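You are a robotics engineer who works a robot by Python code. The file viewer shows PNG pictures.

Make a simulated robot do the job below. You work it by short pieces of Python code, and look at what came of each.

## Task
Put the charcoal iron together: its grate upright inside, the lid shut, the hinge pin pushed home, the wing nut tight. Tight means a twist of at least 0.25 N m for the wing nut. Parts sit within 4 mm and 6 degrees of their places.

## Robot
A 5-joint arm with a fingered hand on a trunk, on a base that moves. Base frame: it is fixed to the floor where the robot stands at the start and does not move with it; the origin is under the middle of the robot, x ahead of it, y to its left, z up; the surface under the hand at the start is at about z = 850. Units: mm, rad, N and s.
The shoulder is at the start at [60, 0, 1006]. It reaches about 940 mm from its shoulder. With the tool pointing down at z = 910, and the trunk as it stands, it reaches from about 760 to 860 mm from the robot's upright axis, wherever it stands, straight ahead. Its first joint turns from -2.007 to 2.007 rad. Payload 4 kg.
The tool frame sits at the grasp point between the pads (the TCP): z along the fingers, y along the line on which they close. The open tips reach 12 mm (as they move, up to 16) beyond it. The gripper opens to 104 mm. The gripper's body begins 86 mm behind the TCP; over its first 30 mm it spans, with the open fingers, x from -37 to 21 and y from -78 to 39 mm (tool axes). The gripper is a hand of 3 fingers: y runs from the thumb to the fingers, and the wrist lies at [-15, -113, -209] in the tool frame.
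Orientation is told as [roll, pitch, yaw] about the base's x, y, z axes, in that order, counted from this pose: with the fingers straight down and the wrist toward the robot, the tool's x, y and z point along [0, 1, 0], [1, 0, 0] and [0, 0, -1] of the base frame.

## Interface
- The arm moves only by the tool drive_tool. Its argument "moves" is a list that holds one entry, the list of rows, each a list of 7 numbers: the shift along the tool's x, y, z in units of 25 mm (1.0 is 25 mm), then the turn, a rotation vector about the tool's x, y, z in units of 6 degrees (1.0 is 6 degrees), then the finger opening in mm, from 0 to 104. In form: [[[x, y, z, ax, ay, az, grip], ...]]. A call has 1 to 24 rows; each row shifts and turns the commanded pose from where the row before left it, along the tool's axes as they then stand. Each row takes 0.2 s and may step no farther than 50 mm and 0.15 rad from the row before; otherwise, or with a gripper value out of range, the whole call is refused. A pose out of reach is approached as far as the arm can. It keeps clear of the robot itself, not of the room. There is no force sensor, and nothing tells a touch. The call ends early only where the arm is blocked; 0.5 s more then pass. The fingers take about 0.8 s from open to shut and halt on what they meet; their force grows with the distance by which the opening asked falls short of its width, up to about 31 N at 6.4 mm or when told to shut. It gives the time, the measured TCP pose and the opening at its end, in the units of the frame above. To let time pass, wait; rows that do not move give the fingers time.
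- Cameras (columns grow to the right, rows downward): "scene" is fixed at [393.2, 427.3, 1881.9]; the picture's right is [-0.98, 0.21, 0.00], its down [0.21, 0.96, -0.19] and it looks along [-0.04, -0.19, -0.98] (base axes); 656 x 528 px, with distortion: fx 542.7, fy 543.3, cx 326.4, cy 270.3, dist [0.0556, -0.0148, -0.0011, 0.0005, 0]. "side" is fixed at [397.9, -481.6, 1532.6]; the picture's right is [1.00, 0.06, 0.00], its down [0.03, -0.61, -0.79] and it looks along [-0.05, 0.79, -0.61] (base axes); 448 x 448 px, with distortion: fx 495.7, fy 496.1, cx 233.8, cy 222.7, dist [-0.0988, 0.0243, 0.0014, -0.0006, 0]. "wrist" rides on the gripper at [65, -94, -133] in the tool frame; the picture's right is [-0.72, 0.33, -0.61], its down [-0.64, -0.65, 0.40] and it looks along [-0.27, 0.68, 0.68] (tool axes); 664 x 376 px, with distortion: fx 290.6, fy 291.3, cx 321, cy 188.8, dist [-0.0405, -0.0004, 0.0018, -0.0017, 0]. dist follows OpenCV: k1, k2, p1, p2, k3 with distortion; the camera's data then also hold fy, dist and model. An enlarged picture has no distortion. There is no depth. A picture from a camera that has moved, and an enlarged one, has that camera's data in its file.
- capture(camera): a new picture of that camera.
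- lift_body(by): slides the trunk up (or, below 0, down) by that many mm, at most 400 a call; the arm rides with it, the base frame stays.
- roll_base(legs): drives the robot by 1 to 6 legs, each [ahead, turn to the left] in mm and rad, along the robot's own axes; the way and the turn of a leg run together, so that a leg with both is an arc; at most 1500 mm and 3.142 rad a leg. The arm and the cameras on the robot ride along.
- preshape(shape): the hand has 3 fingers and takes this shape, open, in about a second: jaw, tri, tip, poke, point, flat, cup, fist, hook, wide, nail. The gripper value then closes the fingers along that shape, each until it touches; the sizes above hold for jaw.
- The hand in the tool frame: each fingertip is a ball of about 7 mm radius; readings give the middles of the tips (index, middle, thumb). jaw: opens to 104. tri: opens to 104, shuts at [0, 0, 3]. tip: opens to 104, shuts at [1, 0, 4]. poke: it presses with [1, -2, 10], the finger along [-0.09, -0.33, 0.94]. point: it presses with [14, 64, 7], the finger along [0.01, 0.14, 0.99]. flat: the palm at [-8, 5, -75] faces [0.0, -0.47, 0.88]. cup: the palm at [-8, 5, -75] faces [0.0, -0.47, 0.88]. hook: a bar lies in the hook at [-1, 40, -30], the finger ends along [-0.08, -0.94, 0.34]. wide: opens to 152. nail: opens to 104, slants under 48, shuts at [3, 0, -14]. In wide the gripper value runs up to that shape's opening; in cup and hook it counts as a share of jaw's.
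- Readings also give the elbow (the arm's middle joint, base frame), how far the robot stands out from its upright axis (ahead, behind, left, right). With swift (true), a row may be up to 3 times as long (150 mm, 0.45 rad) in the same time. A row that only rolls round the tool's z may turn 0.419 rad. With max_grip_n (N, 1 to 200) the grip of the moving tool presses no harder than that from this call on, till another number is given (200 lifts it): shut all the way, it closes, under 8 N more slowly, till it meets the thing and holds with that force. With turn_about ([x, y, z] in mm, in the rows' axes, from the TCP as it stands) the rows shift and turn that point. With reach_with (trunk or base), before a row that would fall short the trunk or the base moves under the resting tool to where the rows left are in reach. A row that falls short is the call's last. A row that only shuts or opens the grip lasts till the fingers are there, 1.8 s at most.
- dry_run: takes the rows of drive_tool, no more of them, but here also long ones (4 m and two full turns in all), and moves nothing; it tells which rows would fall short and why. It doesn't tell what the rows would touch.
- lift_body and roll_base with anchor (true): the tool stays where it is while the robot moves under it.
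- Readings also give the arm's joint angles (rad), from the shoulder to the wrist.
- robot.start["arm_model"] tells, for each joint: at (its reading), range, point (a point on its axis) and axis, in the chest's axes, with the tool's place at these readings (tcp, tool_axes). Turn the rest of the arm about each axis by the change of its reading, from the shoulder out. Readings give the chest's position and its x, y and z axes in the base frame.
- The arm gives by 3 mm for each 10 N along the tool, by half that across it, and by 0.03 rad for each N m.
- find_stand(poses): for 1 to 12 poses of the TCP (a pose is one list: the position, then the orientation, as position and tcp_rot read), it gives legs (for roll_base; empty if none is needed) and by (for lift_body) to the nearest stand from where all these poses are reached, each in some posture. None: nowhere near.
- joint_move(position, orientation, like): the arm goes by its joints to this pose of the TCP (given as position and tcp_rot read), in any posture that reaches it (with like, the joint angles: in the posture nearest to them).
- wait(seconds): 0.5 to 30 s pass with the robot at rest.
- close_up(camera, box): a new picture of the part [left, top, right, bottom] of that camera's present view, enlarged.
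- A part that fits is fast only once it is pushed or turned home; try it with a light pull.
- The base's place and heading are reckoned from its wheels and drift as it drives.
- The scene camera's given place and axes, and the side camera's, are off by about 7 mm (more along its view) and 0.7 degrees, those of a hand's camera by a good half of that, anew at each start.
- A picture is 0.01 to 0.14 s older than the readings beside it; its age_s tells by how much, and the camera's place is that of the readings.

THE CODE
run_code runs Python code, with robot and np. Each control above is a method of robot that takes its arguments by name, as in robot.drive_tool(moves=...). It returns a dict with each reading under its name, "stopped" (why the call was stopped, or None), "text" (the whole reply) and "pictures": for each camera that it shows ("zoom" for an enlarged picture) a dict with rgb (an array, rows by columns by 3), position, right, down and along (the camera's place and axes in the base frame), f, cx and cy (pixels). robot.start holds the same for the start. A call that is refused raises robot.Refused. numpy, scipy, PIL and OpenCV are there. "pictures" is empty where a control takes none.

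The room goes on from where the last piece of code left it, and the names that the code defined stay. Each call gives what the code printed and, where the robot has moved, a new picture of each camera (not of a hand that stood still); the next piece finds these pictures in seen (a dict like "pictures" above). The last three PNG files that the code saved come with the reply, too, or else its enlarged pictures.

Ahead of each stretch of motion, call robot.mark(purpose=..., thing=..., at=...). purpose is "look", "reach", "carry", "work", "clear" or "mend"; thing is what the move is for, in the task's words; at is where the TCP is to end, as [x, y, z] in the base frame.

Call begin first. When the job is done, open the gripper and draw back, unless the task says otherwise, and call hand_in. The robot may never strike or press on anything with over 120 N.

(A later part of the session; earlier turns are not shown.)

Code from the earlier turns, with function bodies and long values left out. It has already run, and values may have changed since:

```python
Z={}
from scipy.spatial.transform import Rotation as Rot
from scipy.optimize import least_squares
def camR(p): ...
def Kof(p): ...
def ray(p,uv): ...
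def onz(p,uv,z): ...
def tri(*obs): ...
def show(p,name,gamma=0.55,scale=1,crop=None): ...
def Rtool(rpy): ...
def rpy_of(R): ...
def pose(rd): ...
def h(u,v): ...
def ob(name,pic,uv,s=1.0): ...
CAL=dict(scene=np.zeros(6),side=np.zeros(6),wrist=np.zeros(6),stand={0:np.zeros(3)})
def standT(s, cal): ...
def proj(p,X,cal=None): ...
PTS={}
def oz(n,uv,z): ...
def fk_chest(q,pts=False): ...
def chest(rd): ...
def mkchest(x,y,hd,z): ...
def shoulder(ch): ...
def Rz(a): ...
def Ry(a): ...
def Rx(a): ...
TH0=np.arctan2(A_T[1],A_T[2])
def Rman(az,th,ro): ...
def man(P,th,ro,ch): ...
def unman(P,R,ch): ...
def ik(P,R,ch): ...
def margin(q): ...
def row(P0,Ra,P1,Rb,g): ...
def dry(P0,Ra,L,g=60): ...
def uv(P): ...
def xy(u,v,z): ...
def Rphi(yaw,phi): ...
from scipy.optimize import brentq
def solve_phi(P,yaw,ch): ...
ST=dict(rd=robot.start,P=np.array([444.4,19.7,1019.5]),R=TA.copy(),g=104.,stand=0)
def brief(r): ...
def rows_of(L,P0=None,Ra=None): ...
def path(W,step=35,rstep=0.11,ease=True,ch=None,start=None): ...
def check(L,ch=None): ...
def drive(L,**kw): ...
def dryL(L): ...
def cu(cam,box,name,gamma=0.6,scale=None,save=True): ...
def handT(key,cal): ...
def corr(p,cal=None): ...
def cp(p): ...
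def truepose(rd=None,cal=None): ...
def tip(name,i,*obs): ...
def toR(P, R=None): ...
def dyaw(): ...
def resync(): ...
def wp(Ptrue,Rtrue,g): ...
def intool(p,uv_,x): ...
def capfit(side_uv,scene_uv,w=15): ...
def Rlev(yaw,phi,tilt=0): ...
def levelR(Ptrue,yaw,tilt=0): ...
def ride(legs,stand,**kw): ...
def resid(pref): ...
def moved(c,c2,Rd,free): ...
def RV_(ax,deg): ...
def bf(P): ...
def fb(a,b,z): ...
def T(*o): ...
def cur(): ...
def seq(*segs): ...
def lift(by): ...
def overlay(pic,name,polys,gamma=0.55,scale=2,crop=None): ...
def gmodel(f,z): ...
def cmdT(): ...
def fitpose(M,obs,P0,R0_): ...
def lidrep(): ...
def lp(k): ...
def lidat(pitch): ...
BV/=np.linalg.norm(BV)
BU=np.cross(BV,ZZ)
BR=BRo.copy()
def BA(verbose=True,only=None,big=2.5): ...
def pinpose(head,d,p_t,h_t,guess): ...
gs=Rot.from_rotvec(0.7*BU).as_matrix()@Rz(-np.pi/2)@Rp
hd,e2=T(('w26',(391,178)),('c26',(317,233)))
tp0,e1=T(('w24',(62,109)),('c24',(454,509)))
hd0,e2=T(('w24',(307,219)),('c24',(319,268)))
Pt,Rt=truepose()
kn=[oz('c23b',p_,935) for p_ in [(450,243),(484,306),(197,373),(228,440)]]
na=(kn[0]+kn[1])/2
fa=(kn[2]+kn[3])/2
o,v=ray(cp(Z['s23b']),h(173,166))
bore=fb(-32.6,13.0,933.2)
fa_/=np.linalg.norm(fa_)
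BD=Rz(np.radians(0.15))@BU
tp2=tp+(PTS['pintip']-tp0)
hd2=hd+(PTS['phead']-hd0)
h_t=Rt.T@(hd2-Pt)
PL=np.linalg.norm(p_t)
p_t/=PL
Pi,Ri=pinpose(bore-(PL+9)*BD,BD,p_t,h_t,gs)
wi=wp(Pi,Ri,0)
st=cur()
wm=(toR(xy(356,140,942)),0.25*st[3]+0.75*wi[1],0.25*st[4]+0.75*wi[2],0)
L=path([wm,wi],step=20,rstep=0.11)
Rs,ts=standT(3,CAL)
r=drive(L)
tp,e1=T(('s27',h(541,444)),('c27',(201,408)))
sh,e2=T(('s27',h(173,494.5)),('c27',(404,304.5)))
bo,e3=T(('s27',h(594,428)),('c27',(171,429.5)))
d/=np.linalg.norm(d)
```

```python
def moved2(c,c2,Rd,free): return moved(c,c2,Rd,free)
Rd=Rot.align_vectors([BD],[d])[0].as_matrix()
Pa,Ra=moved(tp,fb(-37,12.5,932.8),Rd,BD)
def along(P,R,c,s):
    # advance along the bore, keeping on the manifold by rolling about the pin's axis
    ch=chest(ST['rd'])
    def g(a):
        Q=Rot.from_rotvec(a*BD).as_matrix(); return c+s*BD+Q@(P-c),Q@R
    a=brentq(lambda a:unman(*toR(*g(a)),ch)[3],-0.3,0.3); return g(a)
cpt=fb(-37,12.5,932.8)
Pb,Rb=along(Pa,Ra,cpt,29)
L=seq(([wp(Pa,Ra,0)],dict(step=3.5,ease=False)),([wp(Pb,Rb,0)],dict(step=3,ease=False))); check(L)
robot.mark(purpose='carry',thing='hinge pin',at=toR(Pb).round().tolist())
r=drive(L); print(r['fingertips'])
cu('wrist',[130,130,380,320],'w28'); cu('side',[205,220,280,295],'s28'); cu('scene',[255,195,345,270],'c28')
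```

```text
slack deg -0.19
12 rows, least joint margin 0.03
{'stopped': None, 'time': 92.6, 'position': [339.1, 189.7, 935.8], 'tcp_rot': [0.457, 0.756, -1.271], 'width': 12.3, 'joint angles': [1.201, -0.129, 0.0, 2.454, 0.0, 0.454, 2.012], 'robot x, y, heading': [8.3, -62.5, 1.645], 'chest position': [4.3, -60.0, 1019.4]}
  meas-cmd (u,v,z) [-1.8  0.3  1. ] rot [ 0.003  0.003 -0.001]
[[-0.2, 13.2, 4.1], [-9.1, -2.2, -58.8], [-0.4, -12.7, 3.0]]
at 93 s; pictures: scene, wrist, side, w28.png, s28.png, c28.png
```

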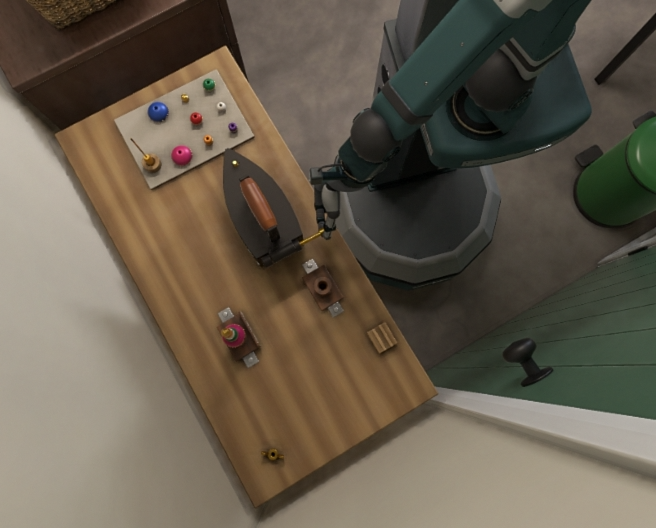

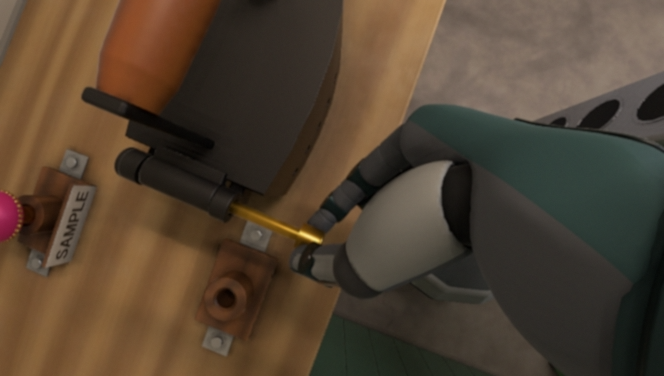

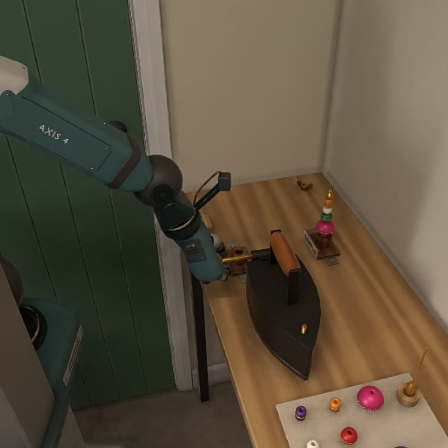

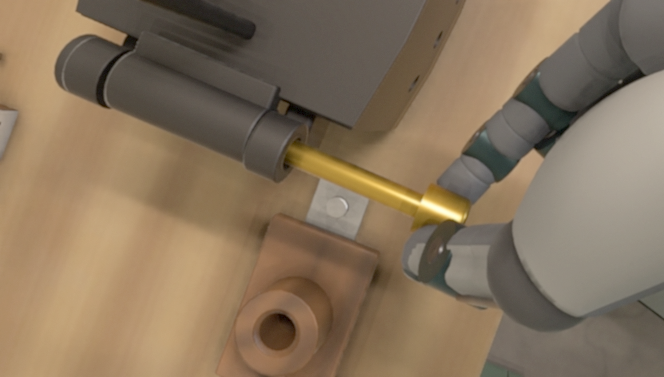

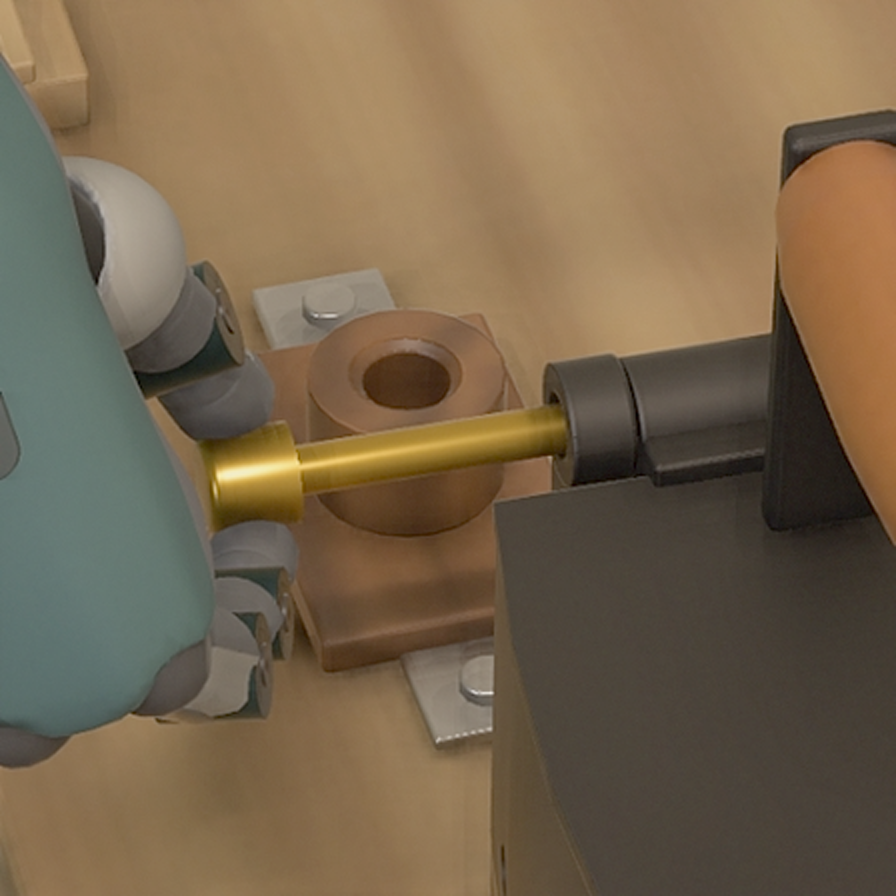

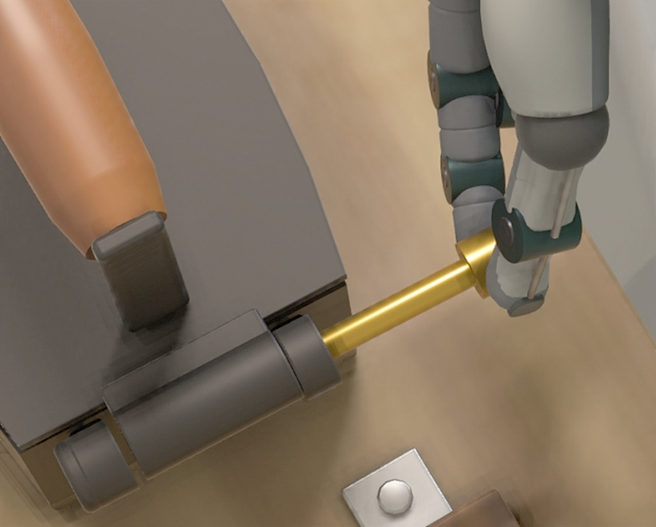

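```python
sh,e2=T(('s28',h(301,470)),('c28',(468,272))); print(bf(sh),e2)
Pc,Rc=cmdT(); Pb,Rb=along(Pc,Rc,sh,26)
L=path([wp(Pb,Rb,0)],step=4,ease=False); check(L)
robot.mark(purpose='work',thing='hinge pin',at=toR(Pb).round().tolist())
r=drive(L); print(r['fingertips'])
cu('wrist',[130,130,380,320],'w29'); cu('side',[205,220,280,295],'s29'); cu('scene',[245,195,335,270],'c29')
```

```text
[-73.5  12.4 932.1] [0.3, 0.3]
7 rows, least joint margin 0.12
{'stopped': None, 'time': 94.4, 'position': [364.6, 198.1, 935.9], 'tcp_rot': [0.455, 0.751, -1.272], 'width': 12.2, 'joint angles': [1.21, -0.052, 0.0, 2.379, 0.0, 0.452, 2.004], 'robot x, y, heading': [8.3, -62.5, 1.645], 'chest position': [4.2, -59.9, 1019.5]}
  meas-cmd (u,v,z) [-1.   0.3  1.1] rot [ 0.001  0.004 -0.001]
[[-0.2, 13.2, 4.1], [-9.1, -2.2, -58.8], [-0.4, -12.7, 3.0]]
at 95 s; pictures: scene, wrist, side, w29.png, s29.png, c29.png
```

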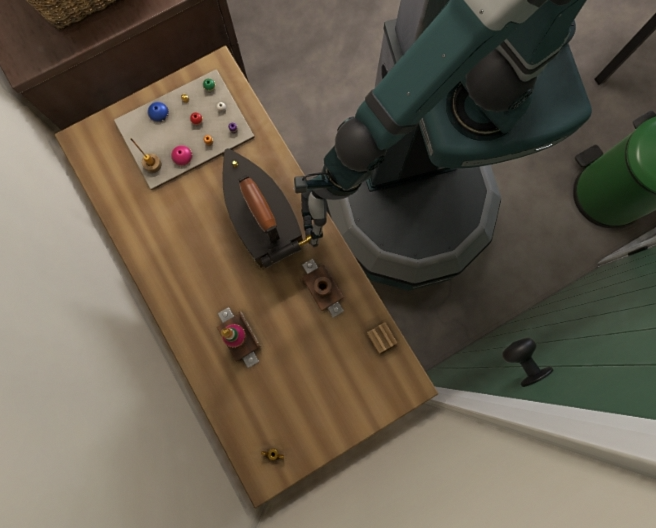

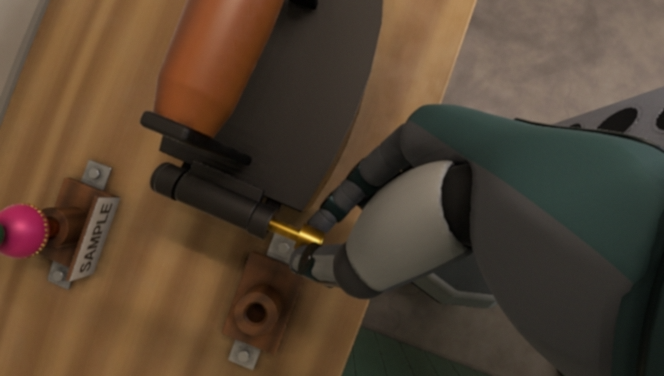

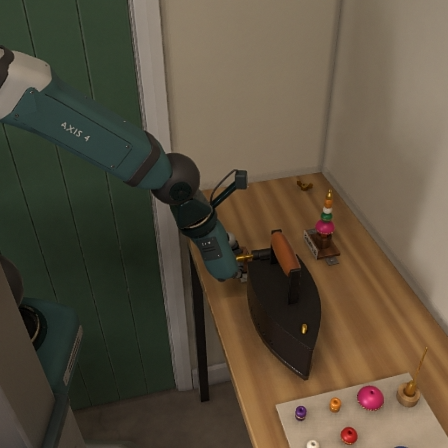

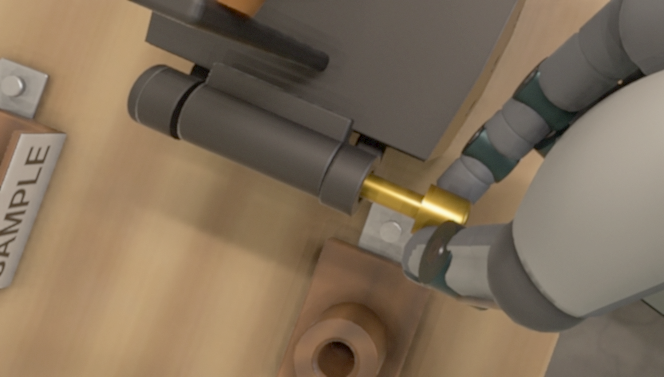

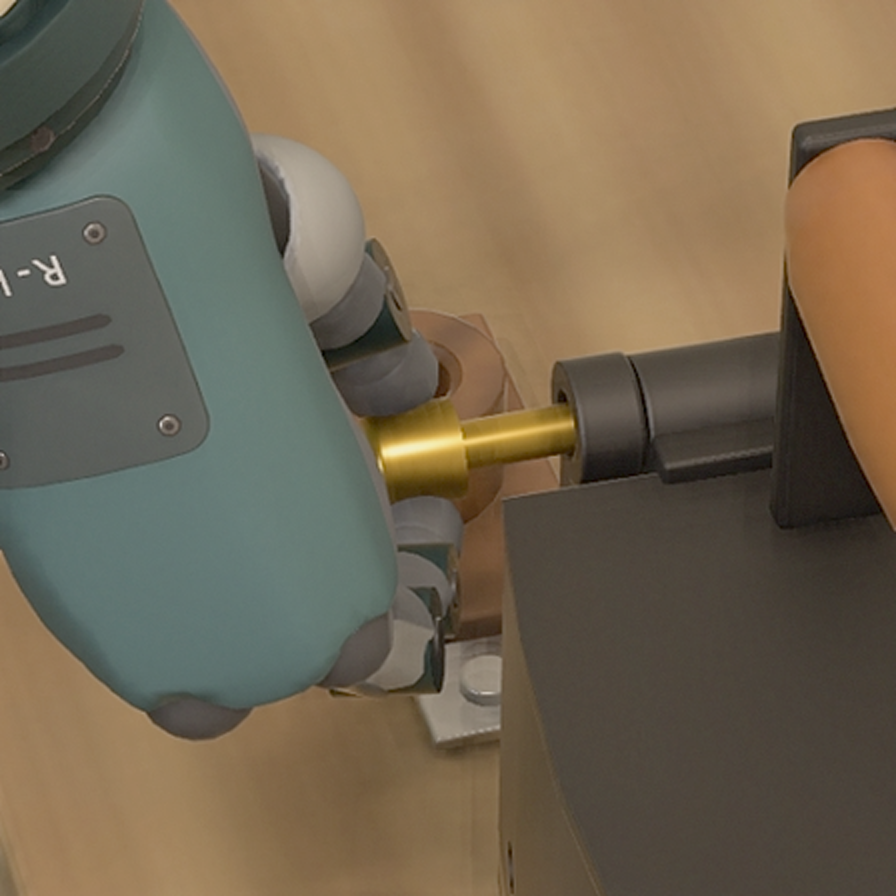

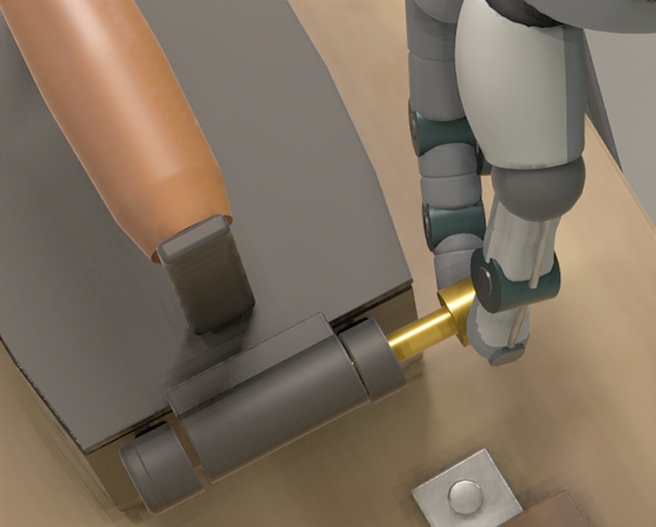

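```python
kn=[oz('c29',p_,935) for p_ in [(372,319),(406,385),(120,446),(151,513)]]
na=(kn[0]+kn[1])/2; fa=(kn[2]+kn[3])/2; BD=fa-na; BD[2]=0; BD/=np.linalg.norm(BD); HYAW=np.arctan2(BD[1],BD[0]); print(bf(na),bf(fa),np.degrees(HYAW))
Rq,f=levelR(fb(-8,19,937),HYAW+np.radians(-6.0)); print('phi',np.degrees(f))
Rq,f=levelR(fb(-8,19,937),HYAW+np.radians(6.0)); print('phi',np.degrees(f))
for s in (-6,6):
    Rq,f=levelR(fb(-8,19,937),HYAW+np.radians(s)); print(s,[bf(fb(-8,19,937)+Rq@np.array(p_)).tolist() for p_ in ([-11,58,4],[0,-58,3],[6,58,4],[-28,5,-86])])
```

```text
[-30.   13.6 935. ] [ 41.9  12.7 935. ] 15.447327062433308
phi 10.727837181008164
phi 2.135170216589581
-6 [[48.4, 2.2, 931.0], [-65.5, 26.4, 934.1], [50.4, 18.8, 934.2], [-8.2, -24.8, 1016.3]]
6 [[50.7, 13.5, 932.6], [-65.8, 13.8, 934.0], [49.2, 30.4, 933.2], [-0.2, -11.6, 1021.9]]
at 95 s; pictures: none, as the robot has not moved
```

```python
Pc,Rc=cmdT(); st=cur()
robot.mark(purpose='clear',thing='hinge pin',at=toR(Pc-20*BD).round().tolist())
r=drive([(ST['P'],ST['R'],30.)],max_grip_n=200)
Ph=fb(-38,24,985); Rh,f=levelR(Ph,HYAW+np.radians(6)); wh=wp(Ph,Rh,90); st=cur(); print(st,wh)
W=[(toR(Pc-18*BD+[0,0,3]),st[3],st[4],32),(toR(Pc-22*BD+8*BV+[0,0,36]),st[3]+0.25*(wh[1]-st[3]),st[4]+0.3*(wh[2]-st[4]),45),wh]
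L=path(W,step=14,rstep=0.125); check(L)
Rs,ts=standT(3,CAL)
for P,R,g in L: print(bf(Rs@P+ts),bf(Rs@(P+R@[0,g/2+7,4])+ts),bf(Rs@(P+R@[5,g/4+40,-33])+ts))
```

```text
{'stopped': None, 'time': 96.0, 'position': [365.1, 197.1, 934.5], 'tcp_rot': [0.455, 0.751, -1.272], 'width': 30.6, 'joint angles': [1.211, -0.052, 0.0, 2.377, 0.0, 0.452, 2.004], 'robot x, y, heading': [8.3, -62.5, 1.645], 'chest position': [4.4, -60.0, 1019.4]}
  meas-cmd (u,v,z) [-0.8 -0.8 -0.3] rot [ 0.001  0.004 -0.001]
[365.634 198.06  934.766   0.365  -2.001  30.   ] (array([379.829, 216.03 , 985.   ]), np.float64(0.6475721472616434), np.float64(-0.08628732382926264), 90)
20 rows, least joint margin 0.14
[-63.6  11.3 935.4] [-61.9  -2.6 917.6] [-74.3 -45.1 926.2]
[-75.7  11.8 938.7] [-74.   -2.8 920.3] [-86.  -45.1 929.2]
[-78.3  13.9 948.4] [-74.5  -2.3 929.5] [-82.4 -44.6 940.5]
[-79.   15.6 955.8] [-72.9  -1.9 937. ] [-76.6 -43.8 950.1]
[-79.3  17.  962.2] [-70.7  -1.3 943.7] [-70.4 -42.4 958.8]
[-79.3  18.4 967.5] [-68.   -0.6 949.3] [-64.  -40.3 966.7]
[-79.   19.7 970.9] [-64.8   0.3 953.3] [-57.3 -37.5 972.9]
[-78.3  20.9 973.1] [-60.9   1.1 956. ] [-50.4 -34.1 977.9]
[-77.   21.9 975.1] [-56.3   2.2 958.7] [-43.3 -30.2 982.8]
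[-75.3  22.8 977. ] [-51.    3.5 961.4] [-36.  -25.6 987.6]
[-73.   23.5 978.6] [-45.2   5.1 964. ] [-28.7 -20.6 992.3]
[-70.2  24.  980.1] [-38.9   6.9 966.6] [-21.4 -15.  996.8]
[-67.   24.5 981.4] [-32.1   9.1 969.1] [ -14.1   -8.9 1001.1]
[-63.2  24.7 982.5] [-24.9  11.6 971.6] [  -7.    -2.4 1005.1]
[-59.   24.8 983.4] [-17.4  14.5 973.9] [  -0.2    4.4 1008.7]
[-54.3  24.8 984.1] [ -9.7  17.7 976.1] [   6.4   11.5 1011.9]
[-49.1  24.7 984.6] [ -1.7  21.3 978. ] [  12.8   18.8 1014.6]
[-43.5  24.4 984.9] [  6.4  25.2 979.7] [  18.8   26.2 1016.8]
[-39.9  24.1 985. ] [ 11.3  27.7 980.6] [  22.2   30.7 1017.8]
[-38.  24. 985.] [ 13.8  29.  981. ] [  23.9   33.  1018.2]
at 96 s; pictures: scene, wrist, side
```

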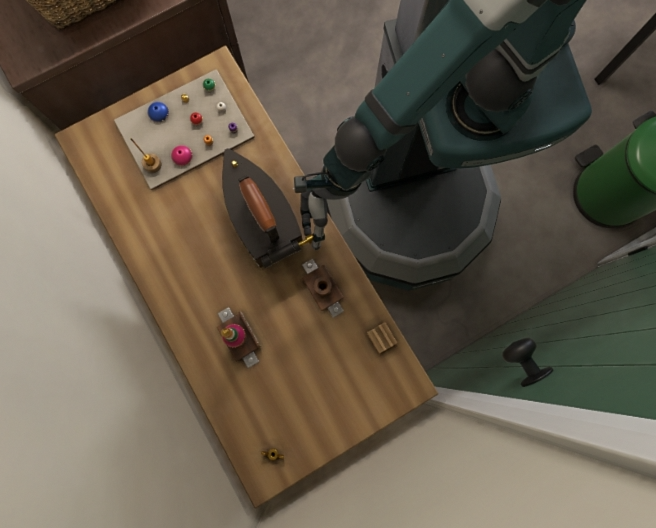

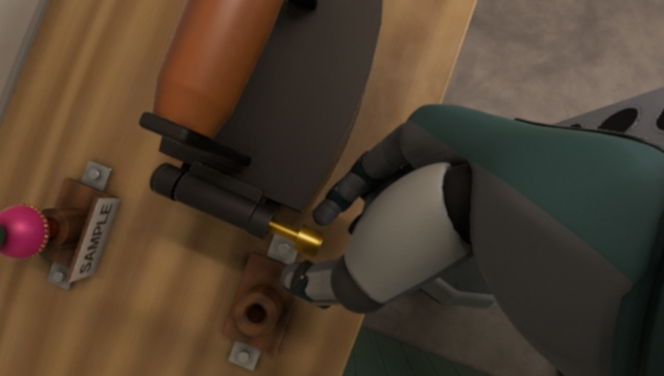

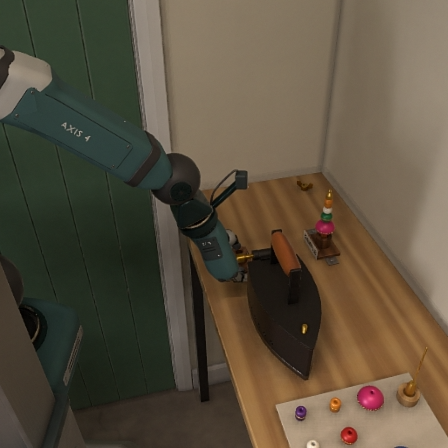

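```python
def handpts(g,shape='jaw'):
    k=g/104; y=g/2+7
    ix=[([5 if shape=='jaw' else 0,y,4],7.5),([7,24+40*k,-8-4*k],9),([9,42+21*k,-31-9*k],10),([10,30,-75],12)]
    md=[([-11,y,4],7.5),([-12,24+40*k,-8-4*k],9),([-14,42+21*k,-31-9*k],10),([-16,30,-75],12)] if shape=='jaw' else [([-9,-2,-55],8),([-12,8,-33],9),([-14,40,-28],10),([-16,30,-75],12)]
    th=[([0,-y,3],8),([0,-20-40*k,-17],10),([0,-32-28*k,-48],12),([0,-45,-95],20)]
    out=[]
    for f in (ix,md,th):
        for (a,ra),(b,rb) in zip(f,f[1:]):
            for t in (0,.33,.67): out.append(np.r_[np.array(a)*(1-t)+np.array(b)*t,ra*(1-t)+rb*t])
        out.append(np.r_[f[-1][0],f[-1][1]])
    out+=[np.array([-6,5,-108,23.]),np.array([-8,-30,-120,30.])]
    return np.array(out)
def dbox(p,lo,hi): return np.linalg.norm(np.maximum(np.maximum(np.array(lo)-p,p-np.array(hi)),0),axis=1)
def clear(L,shape='jaw',a0=2.0,pr=False):
    Rs,ts=standT(ST['stand'],CAL); out=[]
    for P,R,g in L:
        Hp=handpts(g,shape); X=(Rs@(P+(R@Hp[:,:3].T).T).T).T+ts; d=X-BR; p=np.c_[d@BU-a0,d@BV,X[:,2]]
        post=np.minimum(dbox(p,[-9,-19,930],[9,-13,1008]),dbox(p,[-9,-119,930],[9,-113,1008]))
        hb=np.clip(p[:,1],-113,-19); hdl=np.linalg.norm(p-np.c_[0*hb,hb,0*hb+997],axis=1)-15
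        body=np.minimum(dbox(p,[-47,-20,850],[47,0,932]),np.minimum(dbox(p,[-54,-120,850],[54,-20,932]),dbox(p,[-40,-211,850],[40,-120,932])))
        out.append([(post-Hp[:,3]).min(),(hdl-Hp[:,3]).min(),(body-Hp[:,3]).min()])
    out=np.array(out); print('clearance post, handle, body',out.min(0).round(1),out.argmin(0))
    if pr: print(out.round(0).T)
Ph=fb(-40,36,982); Rh,f=levelR(Ph,HYAW+np.radians(6)); wh=wp(Ph,Rh,90); st=cur()
W=[(toR(Pc-18*BD+[0,0,3]),st[3],st[4],32),(toR(fb(-82,42,968)),st[3]+0.4*(wh[1]-st[3]),st[4]+0.45*(wh[2]-st[4]),45),wh]
L=path(W,step=14,rstep=0.125); check(L); clear(L,'tip',pr=True)
```

```text
20 rows, least joint margin 0.14
clearance post, handle, body [19.6 15.8  0.7] [15 16  0]
[[47. 59. 59. 56. 53. 48. 41. 35. 30. 26. 22. 21. 21. 24. 22. 20. 20. 24. 26. 27.]
 [63. 74. 74. 67. 59. 50. 43. 35. 29. 23. 19. 16. 16. 18. 19. 17. 16. 17. 18. 19.]
 [ 1. 13. 14. 12. 12. 14. 15. 18. 22. 27. 31. 34. 36. 40. 43. 46. 49. 52. 53. 54.]]
at 96 s; pictures: none, as the robot has not moved
```

```python
robot.mark(purpose='reach',thing='hinge pin',at=toR(fb(-8,19,937)).round().tolist())
r=drive(L)
r=robot.preshape(shape='wide'); brief(r); print(r['fingertips']); ST['rd']=r; ST['g']=150.
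cu('scene',[235,200,345,290],'c30'); cu('side',[205,200,330,325],'s30')
```

```text
{'stopped': None, 'time': 100.4, 'position': [373.4, 228.3, 983.1], 'tcp_rot': [0.07, 0.002, 0.406], 'width': 90.2, 'joint angles': [1.143, -0.086, 0.0, 2.262, 0.0, 0.319, 0.117], 'robot x, y, heading': [8.3, -62.5, 1.645], 'chest position': [4.5, -59.9, 1019.4]}
  meas-cmd (u,v,z) [-0.3  1.7  1.1] rot [-0.002  0.001 -0.001]
{'stopped': None, 'time': 101.3, 'position': [373.3, 228.3, 983.1], 'tcp_rot': [0.071, 0.002, 0.406], 'width': 126.1, 'joint angles': [1.143, -0.086, 0.0, 2.262, 0.0, 0.319, 0.119], 'robot x, y, heading': [8.3, -62.5, 1.645], 'chest position': [4.4, -60.0, 1019.4]}
[[5.9, 81.8, -12.6], [-10.4, 76.9, -9.5], [1.2, -83.8, -13.6]]
at 102 s; pictures: scene, wrist, side, c30.png, s30.png
```

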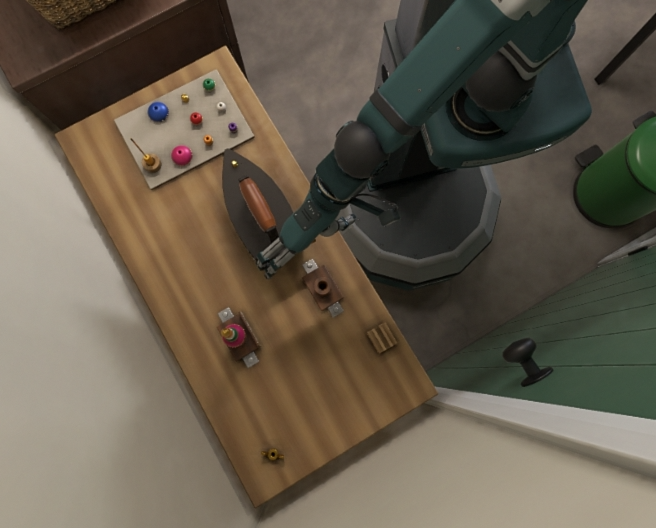

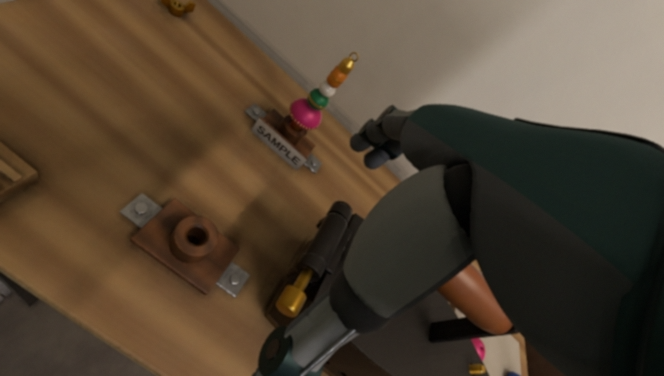

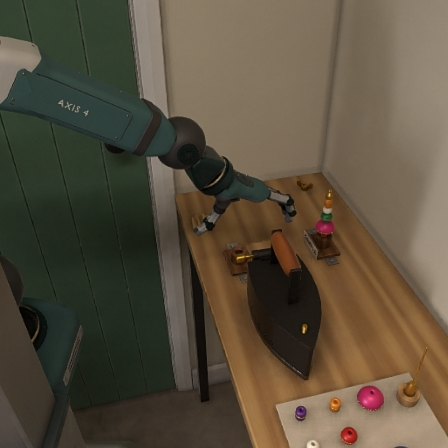

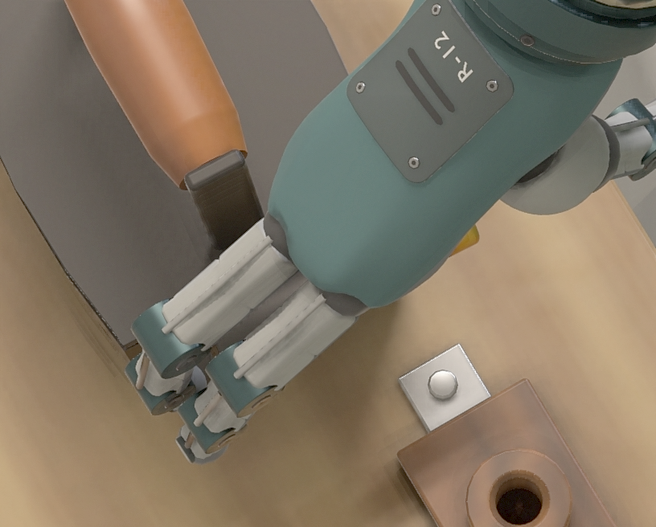

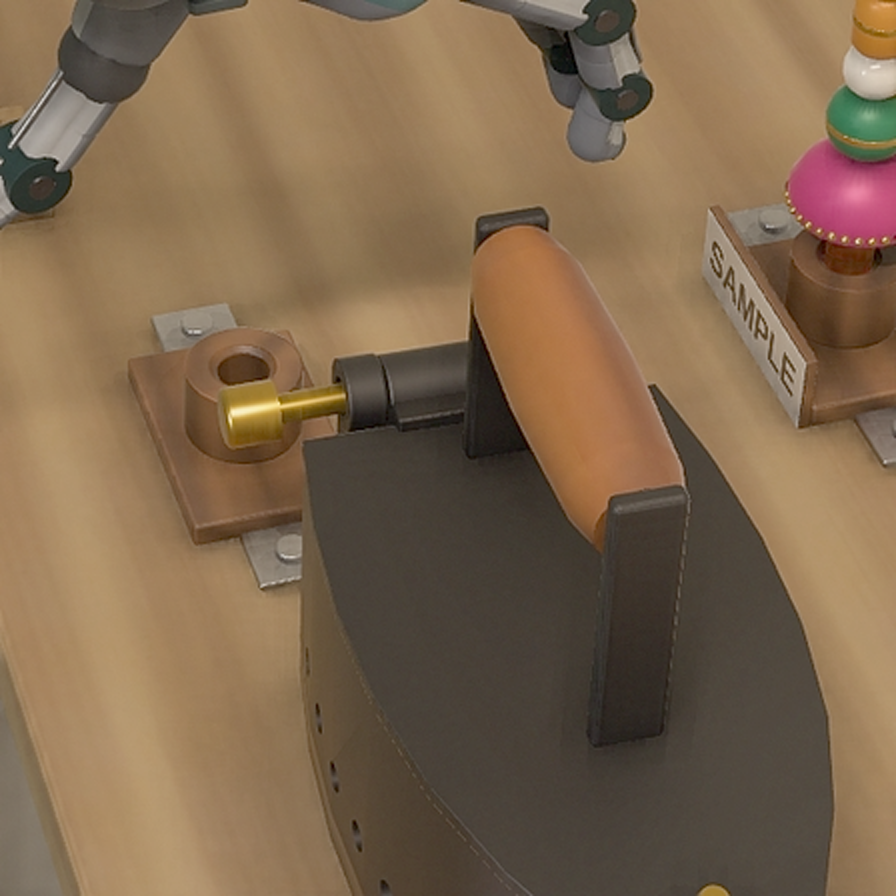

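```python
Pq=fb(-8.5,19.3,937); Rq,f=levelR(Pq,HYAW+np.radians(6)); P1=fb(-12,22,958); R1,_=levelR(P1,HYAW+np.radians(6))
L=path([wp(P1,R1,122),wp(Pq,Rq,118)],step=11); check(L); clear(L,pr=True)
robot.mark(purpose='reach',thing='hinge pin',at=toR(Pq).round().tolist())
r=drive(L); print(r['fingertips'])
cu('scene',[230,200,340,290],'c31'); cu('side',[215,205,320,310],'s31'); cu('wrist',[200,110,420,376],'w31')
```

```text
8 rows, least joint margin 0.24
clearance post, handle, body [8.6 6.9 9.7] [7 7 7]
[[34. 31. 27. 23. 18. 12.  9.  9.]
 [32. 30. 27. 23. 17. 11.  8.  7.]
 [46. 40. 34. 26. 19. 13. 10. 10.]]
{'stopped': None, 'time': 103.6, 'position': [409.3, 219.3, 936.8], 'tcp_rot': [0.04, 0.0, 0.402], 'width': 119.4, 'joint angles': [1.19, 0.072, 0.0, 2.234, 0.0, 0.187, 0.066], 'robot x, y, heading': [8.3, -62.5, 1.645], 'chest position': [4.4, -60.0, 1019.4]}
  meas-cmd (u,v,z) [-0.4 -1.3 -0.2] rot [ 0.002  0.001 -0.005]
[[6.4, 65.1, -0.3], [-10.6, 65.4, -0.3], [0.4, -65.2, -2.3]]
at 104 s; pictures: scene, wrist, side, c31.png, s31.png, w31.png
```

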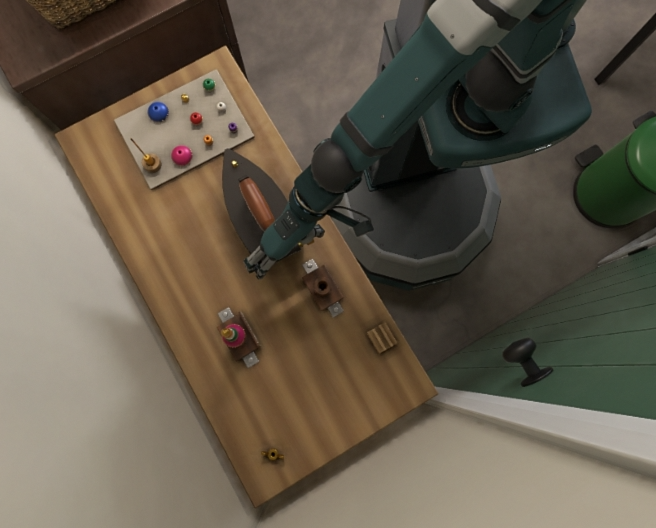

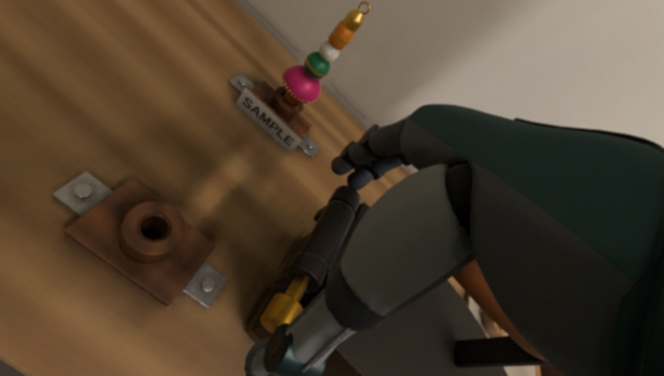

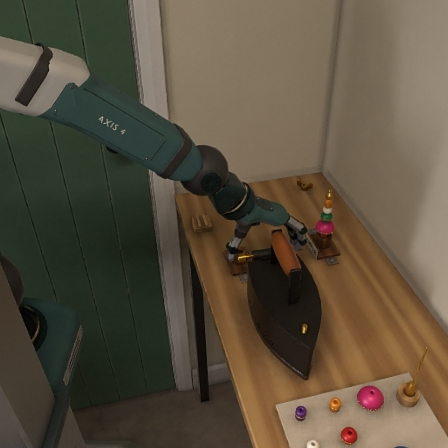

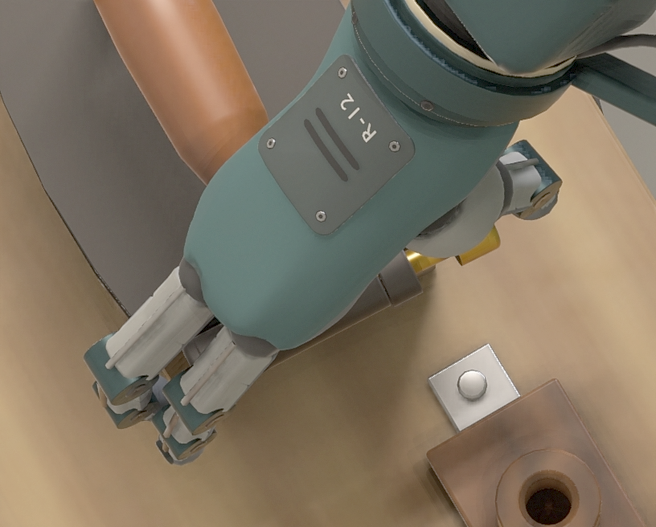

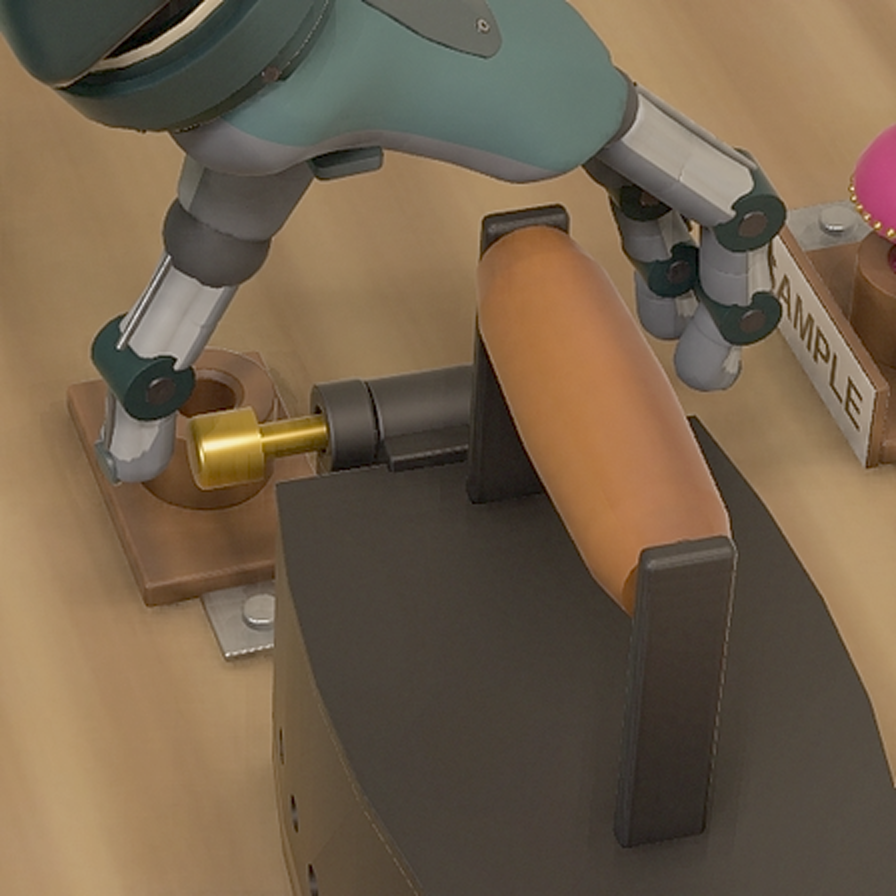

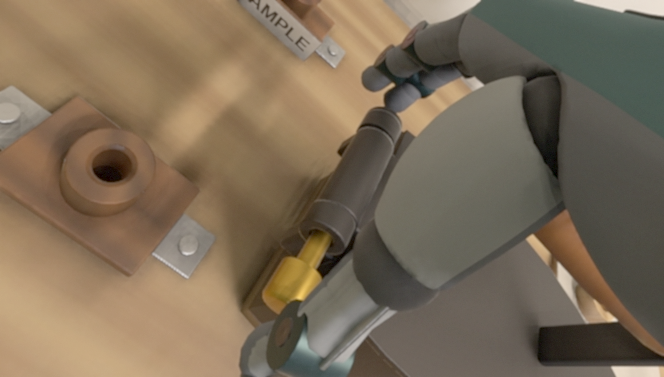

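```python
HM={k:PTS['T:'+k] for k in 'ABCD'}
def handfit(obs):
    Pt,Rt=truepose()
    def f(x):
        R=Rot.from_rotvec(x[3:]/1000).as_matrix()@Rt
        return np.r_[np.concatenate([(proj(Z[a],Pt+x[:3]+R@(HM[k] if isinstance(k,str) else np.array(k)))[0]-u_)/s for k,a,u_,s in obs]),x/[2,2,2,3,3,3]]
    s=least_squares(f,np.zeros(6)); print('hand fit',s.x.round(1),f(s.x)[:-6].round(1)); return Pt+s.x[:3],Rot.from_rotvec(s.x[3:]/1000).as_matrix()@Rt
Pf,Rf=handfit([('A','c31',(342,73),1),('B','c31',(395,146),1),('C','c31',(271,144),1),('D','c31',(321,215),1),('C','s31',h(482,25),1)])
print([bf(Pf+Rf@np.array(t)).tolist() for t in ST['rd']['fingertips']])
print('thumb',bf(T(('s31',h(136,449)),('c31',(534,196)))[0]),'middle',bf(T(('s31',h(706,358)),('w31',(399,97)))[0]))
print('head',bf(T(('s31',h(226,448)),('w31',(291,285)))[0]))
o,v=ray(cp(Z['s31']),h(196,452)); print(bf(o+v*(932.5-o[2])/v[2]))
```

```text
hand fit [ 0.7  0.9  0.8 -0.1  0.4  0.9] [ 0.7 -0.6 -0.3  0.2  0.1 -0.9 -0.1  1.3  0.4  0.2]
[[56.2, 30.7, 938.1], [58.0, 13.8, 937.4], [-73.1, 13.2, 939.9]]
thumb [-72.8  12.9 935.6] middle [ 57.1  12.4 937.5]
head [-51.7  13.4 931. ]
[-58.6  12.  932.5]
at 104 s; pictures: none, as the robot has not moved
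```

```python
Pc,Rc=cmdT(); L=[]
for g,s in [(110,-0.5),(105,-0.8),(101,-0.6),(97,0.6),(93,2.4),(89,4.4),(85,6.2),(81,7.2),(76,7.4)]:
    P=Pc+s*BD+[0,0,0.3]; R,_=levelR(P,HYAW+np.radians(6.3)); w=wp(P,R,g); L.append((w[0],man(w[0],w[1],w[2],chest(ST['rd'])),float(g)))
L+=[L[-1]]*3
robot.mark(purpose='work',thing='hinge pin',at=np.round(L[-1][0]).tolist())
r=drive(L); print(r['fingertips'])
cu('scene',[230,200,340,290],'c32'); cu('side',[225,215,310,300],'s32'); cu('wrist',[200,110,420,376],'w32')
```

```text
{'stopped': None, 'time': 106.7, 'position': [418.4, 224.8, 937.8], 'tcp_rot': [0.032, 0.008, 0.412], 'width': 76.7, 'joint angles': [1.189, 0.096, 0.0, 2.199, 0.0, 0.206, 0.054], 'robot x, y, heading': [8.3, -62.5, 1.645], 'chest position': [4.7, -60.0, 1019.5]}
  meas-cmd (u,v,z) [2.5 1.2 0.5] rot [-0.004  0.007 -0.   ]
[[5.8, 45.0, 4.4], [-11.1, 45.8, 3.9], [-0.6, -49.9, 2.0]]
at 109 s; pictures: scene, wrist, side, c32.png, s32.png, w32.png
```

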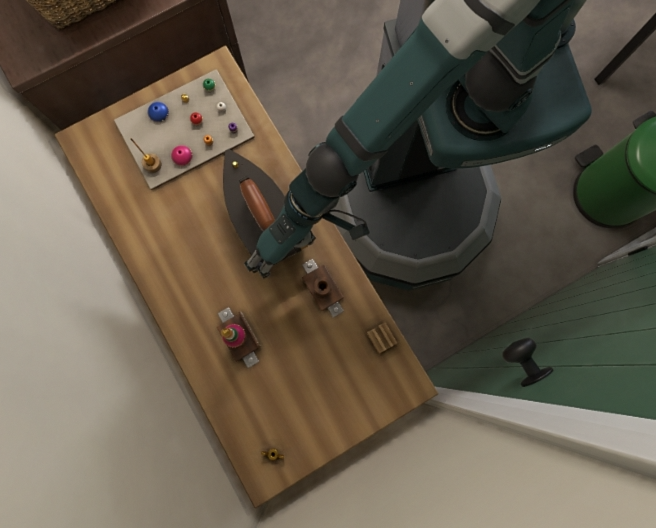

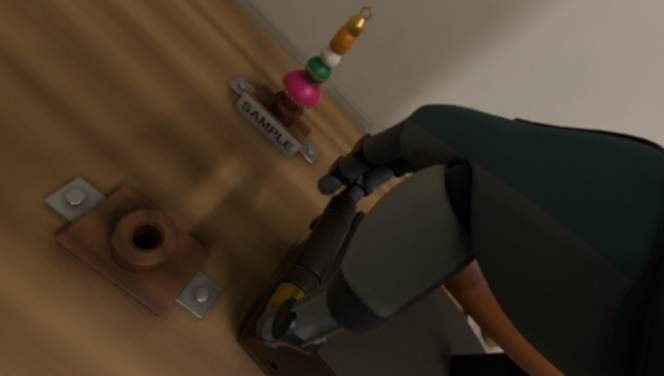

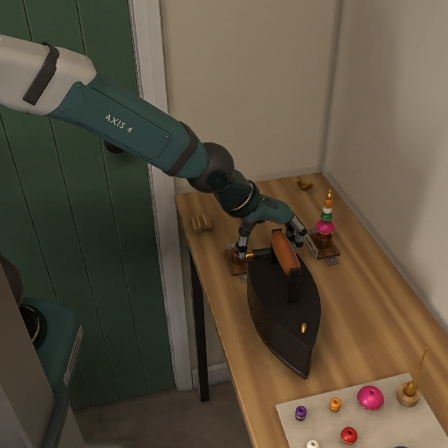

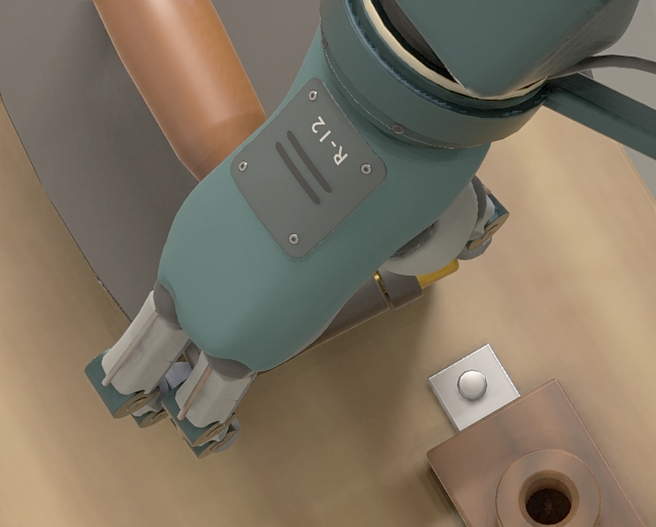

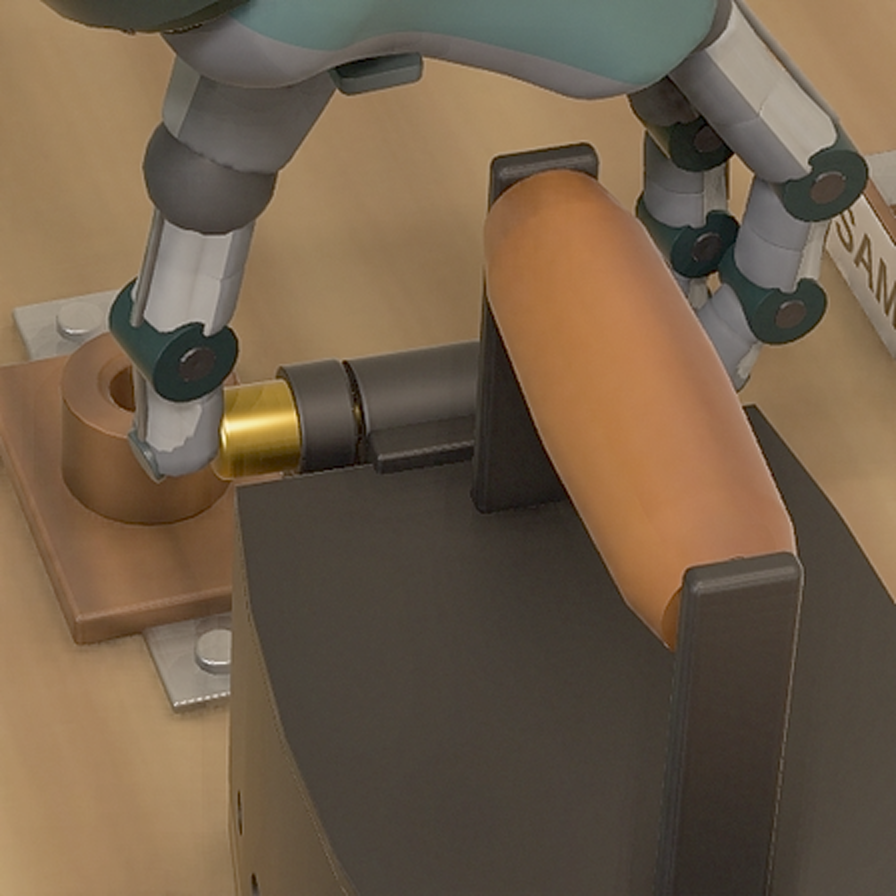

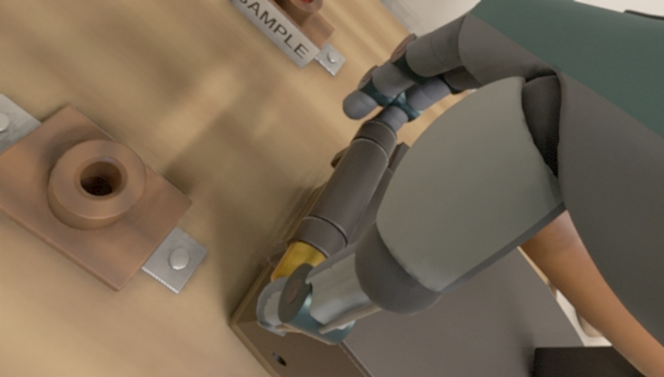

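```python
w1_,e1=T(('nut',(397,279)),('sgrate',h(698,186)),('w1nut',(257,177))); w2_,e2=T(('nut',(203,238)),('sgrate',h(852,220)),('w1nut',(438,163))); print(uv(w1_),e1,uv(w2_),e2,uv(PTS['nut']))
o,v=ray(cp(Z['sgrate']),h(767,309)); n_=PTS['nut']; hv=v[:2]/np.linalg.norm(v[:2]); t_=((n_[:2]-9.3*hv)-o[:2])@hv/(v[:2]@hv); print('nut bottom',uv(o+v*t_))
print('hub',[uv(oz('nut',p_,861)) for p_ in [(252,258),(360,258),(306,203),(306,313),(279,257),(331,257),(178,247),(424,284)]])
Pc,Rc=cmdT()
robot.mark(purpose='clear',thing='hinge pin',at=toR(Pc+[0,0,50]).round().tolist())
r=drive([(ST['P'],ST['R'],104.)])
st=cur(); Pn=xy(600,340,965)
L=path([(toR(Pc+12*BV+[0,0,36]),st[3],st[4],104),(toR(xy(500,205,1000)),TH0,-0.05,104),(toR(Pn),TH0,0.0,104)],step=28); check(L); clear(L)
robot.mark(purpose='reach',thing='wing nut',at=toR(Pn).round().tolist())
r=drive(L)
r=robot.preshape(shape='tip'); brief(r); ST['rd']=r; ST['g']=100.
cu('scene',[235,205,325,280],'c33'); cu('side',[228,228,303,303],'s33'); cu('wrist',[200,150,400,340],'w33')
```

```text
[639.4 386.9 869.6] [0.3, 0.1, 0.4] [665.  365.8 870.8] [0.7, 0.3, 0.7] [652.9 376.9 861.2]
nut bottom [649.7 368.2 849.3]
hub [array([660.4, 372.7, 861. ]), array([644.3, 381.4, 861. ]), array([648.3, 369.2, 861. ]), array([656.4, 384.9, 861. ]), array([656.3, 374.7, 861. ]), array([648.6, 378.9, 861. ]), array([670.6, 365.1, 861. ]), array([636.8, 390.2, 861. ])]
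{'stopped': None, 'time': 110.5, 'position': [417.1, 222.1, 938.9], 'tcp_rot': [0.033, 0.004, 0.41], 'width': 101.4, 'joint angles': [1.19, 0.093, 0.0, 2.204, 0.0, 0.202, 0.056], 'robot x, y, heading': [8.3, -62.5, 1.645], 'chest position': [4.4, -60.0, 1019.4]}
  meas-cmd (u,v,z) [ 0.4 -1.   1.6] rot [-0.001  0.004 -0.002]
14 rows, least joint margin 0.35
clearance post, handle, body [20.1 20.1 16.4] [0 0 0]
{'stopped': None, 'time': 113.8, 'position': [461.3, 509.3, 966.8], 'tcp_rot': [0.001, 0.001, 0.808], 'width': 101.2, 'joint angles': [0.833, 0.63, 0.0, 1.321, 0.0, 0.545, 0.005], 'robot x, y, heading': [8.3, -62.5, 1.645], 'chest position': [4.4, -60.0, 1019.5]}
  meas-cmd (u,v,z) [-2.2 -1.5  1.8] rot [-0.     0.001 -0.005]
{'stopped': None, 'time': 114.7, 'position': [461.3, 509.5, 966.4], 'tcp_rot': [0.001, -0.001, 0.808], 'width': 98.3, 'joint angles': [0.833, 0.628, 0.0, 1.325, 0.0, 0.541, 0.005], 'robot x, y, heading': [8.3, -62.5, 1.645], 'chest position': [4.5, -59.9, 1019.4]}
at 115 s; pictures: scene, wrist, side, c33.png, s33.png, w33.png
```

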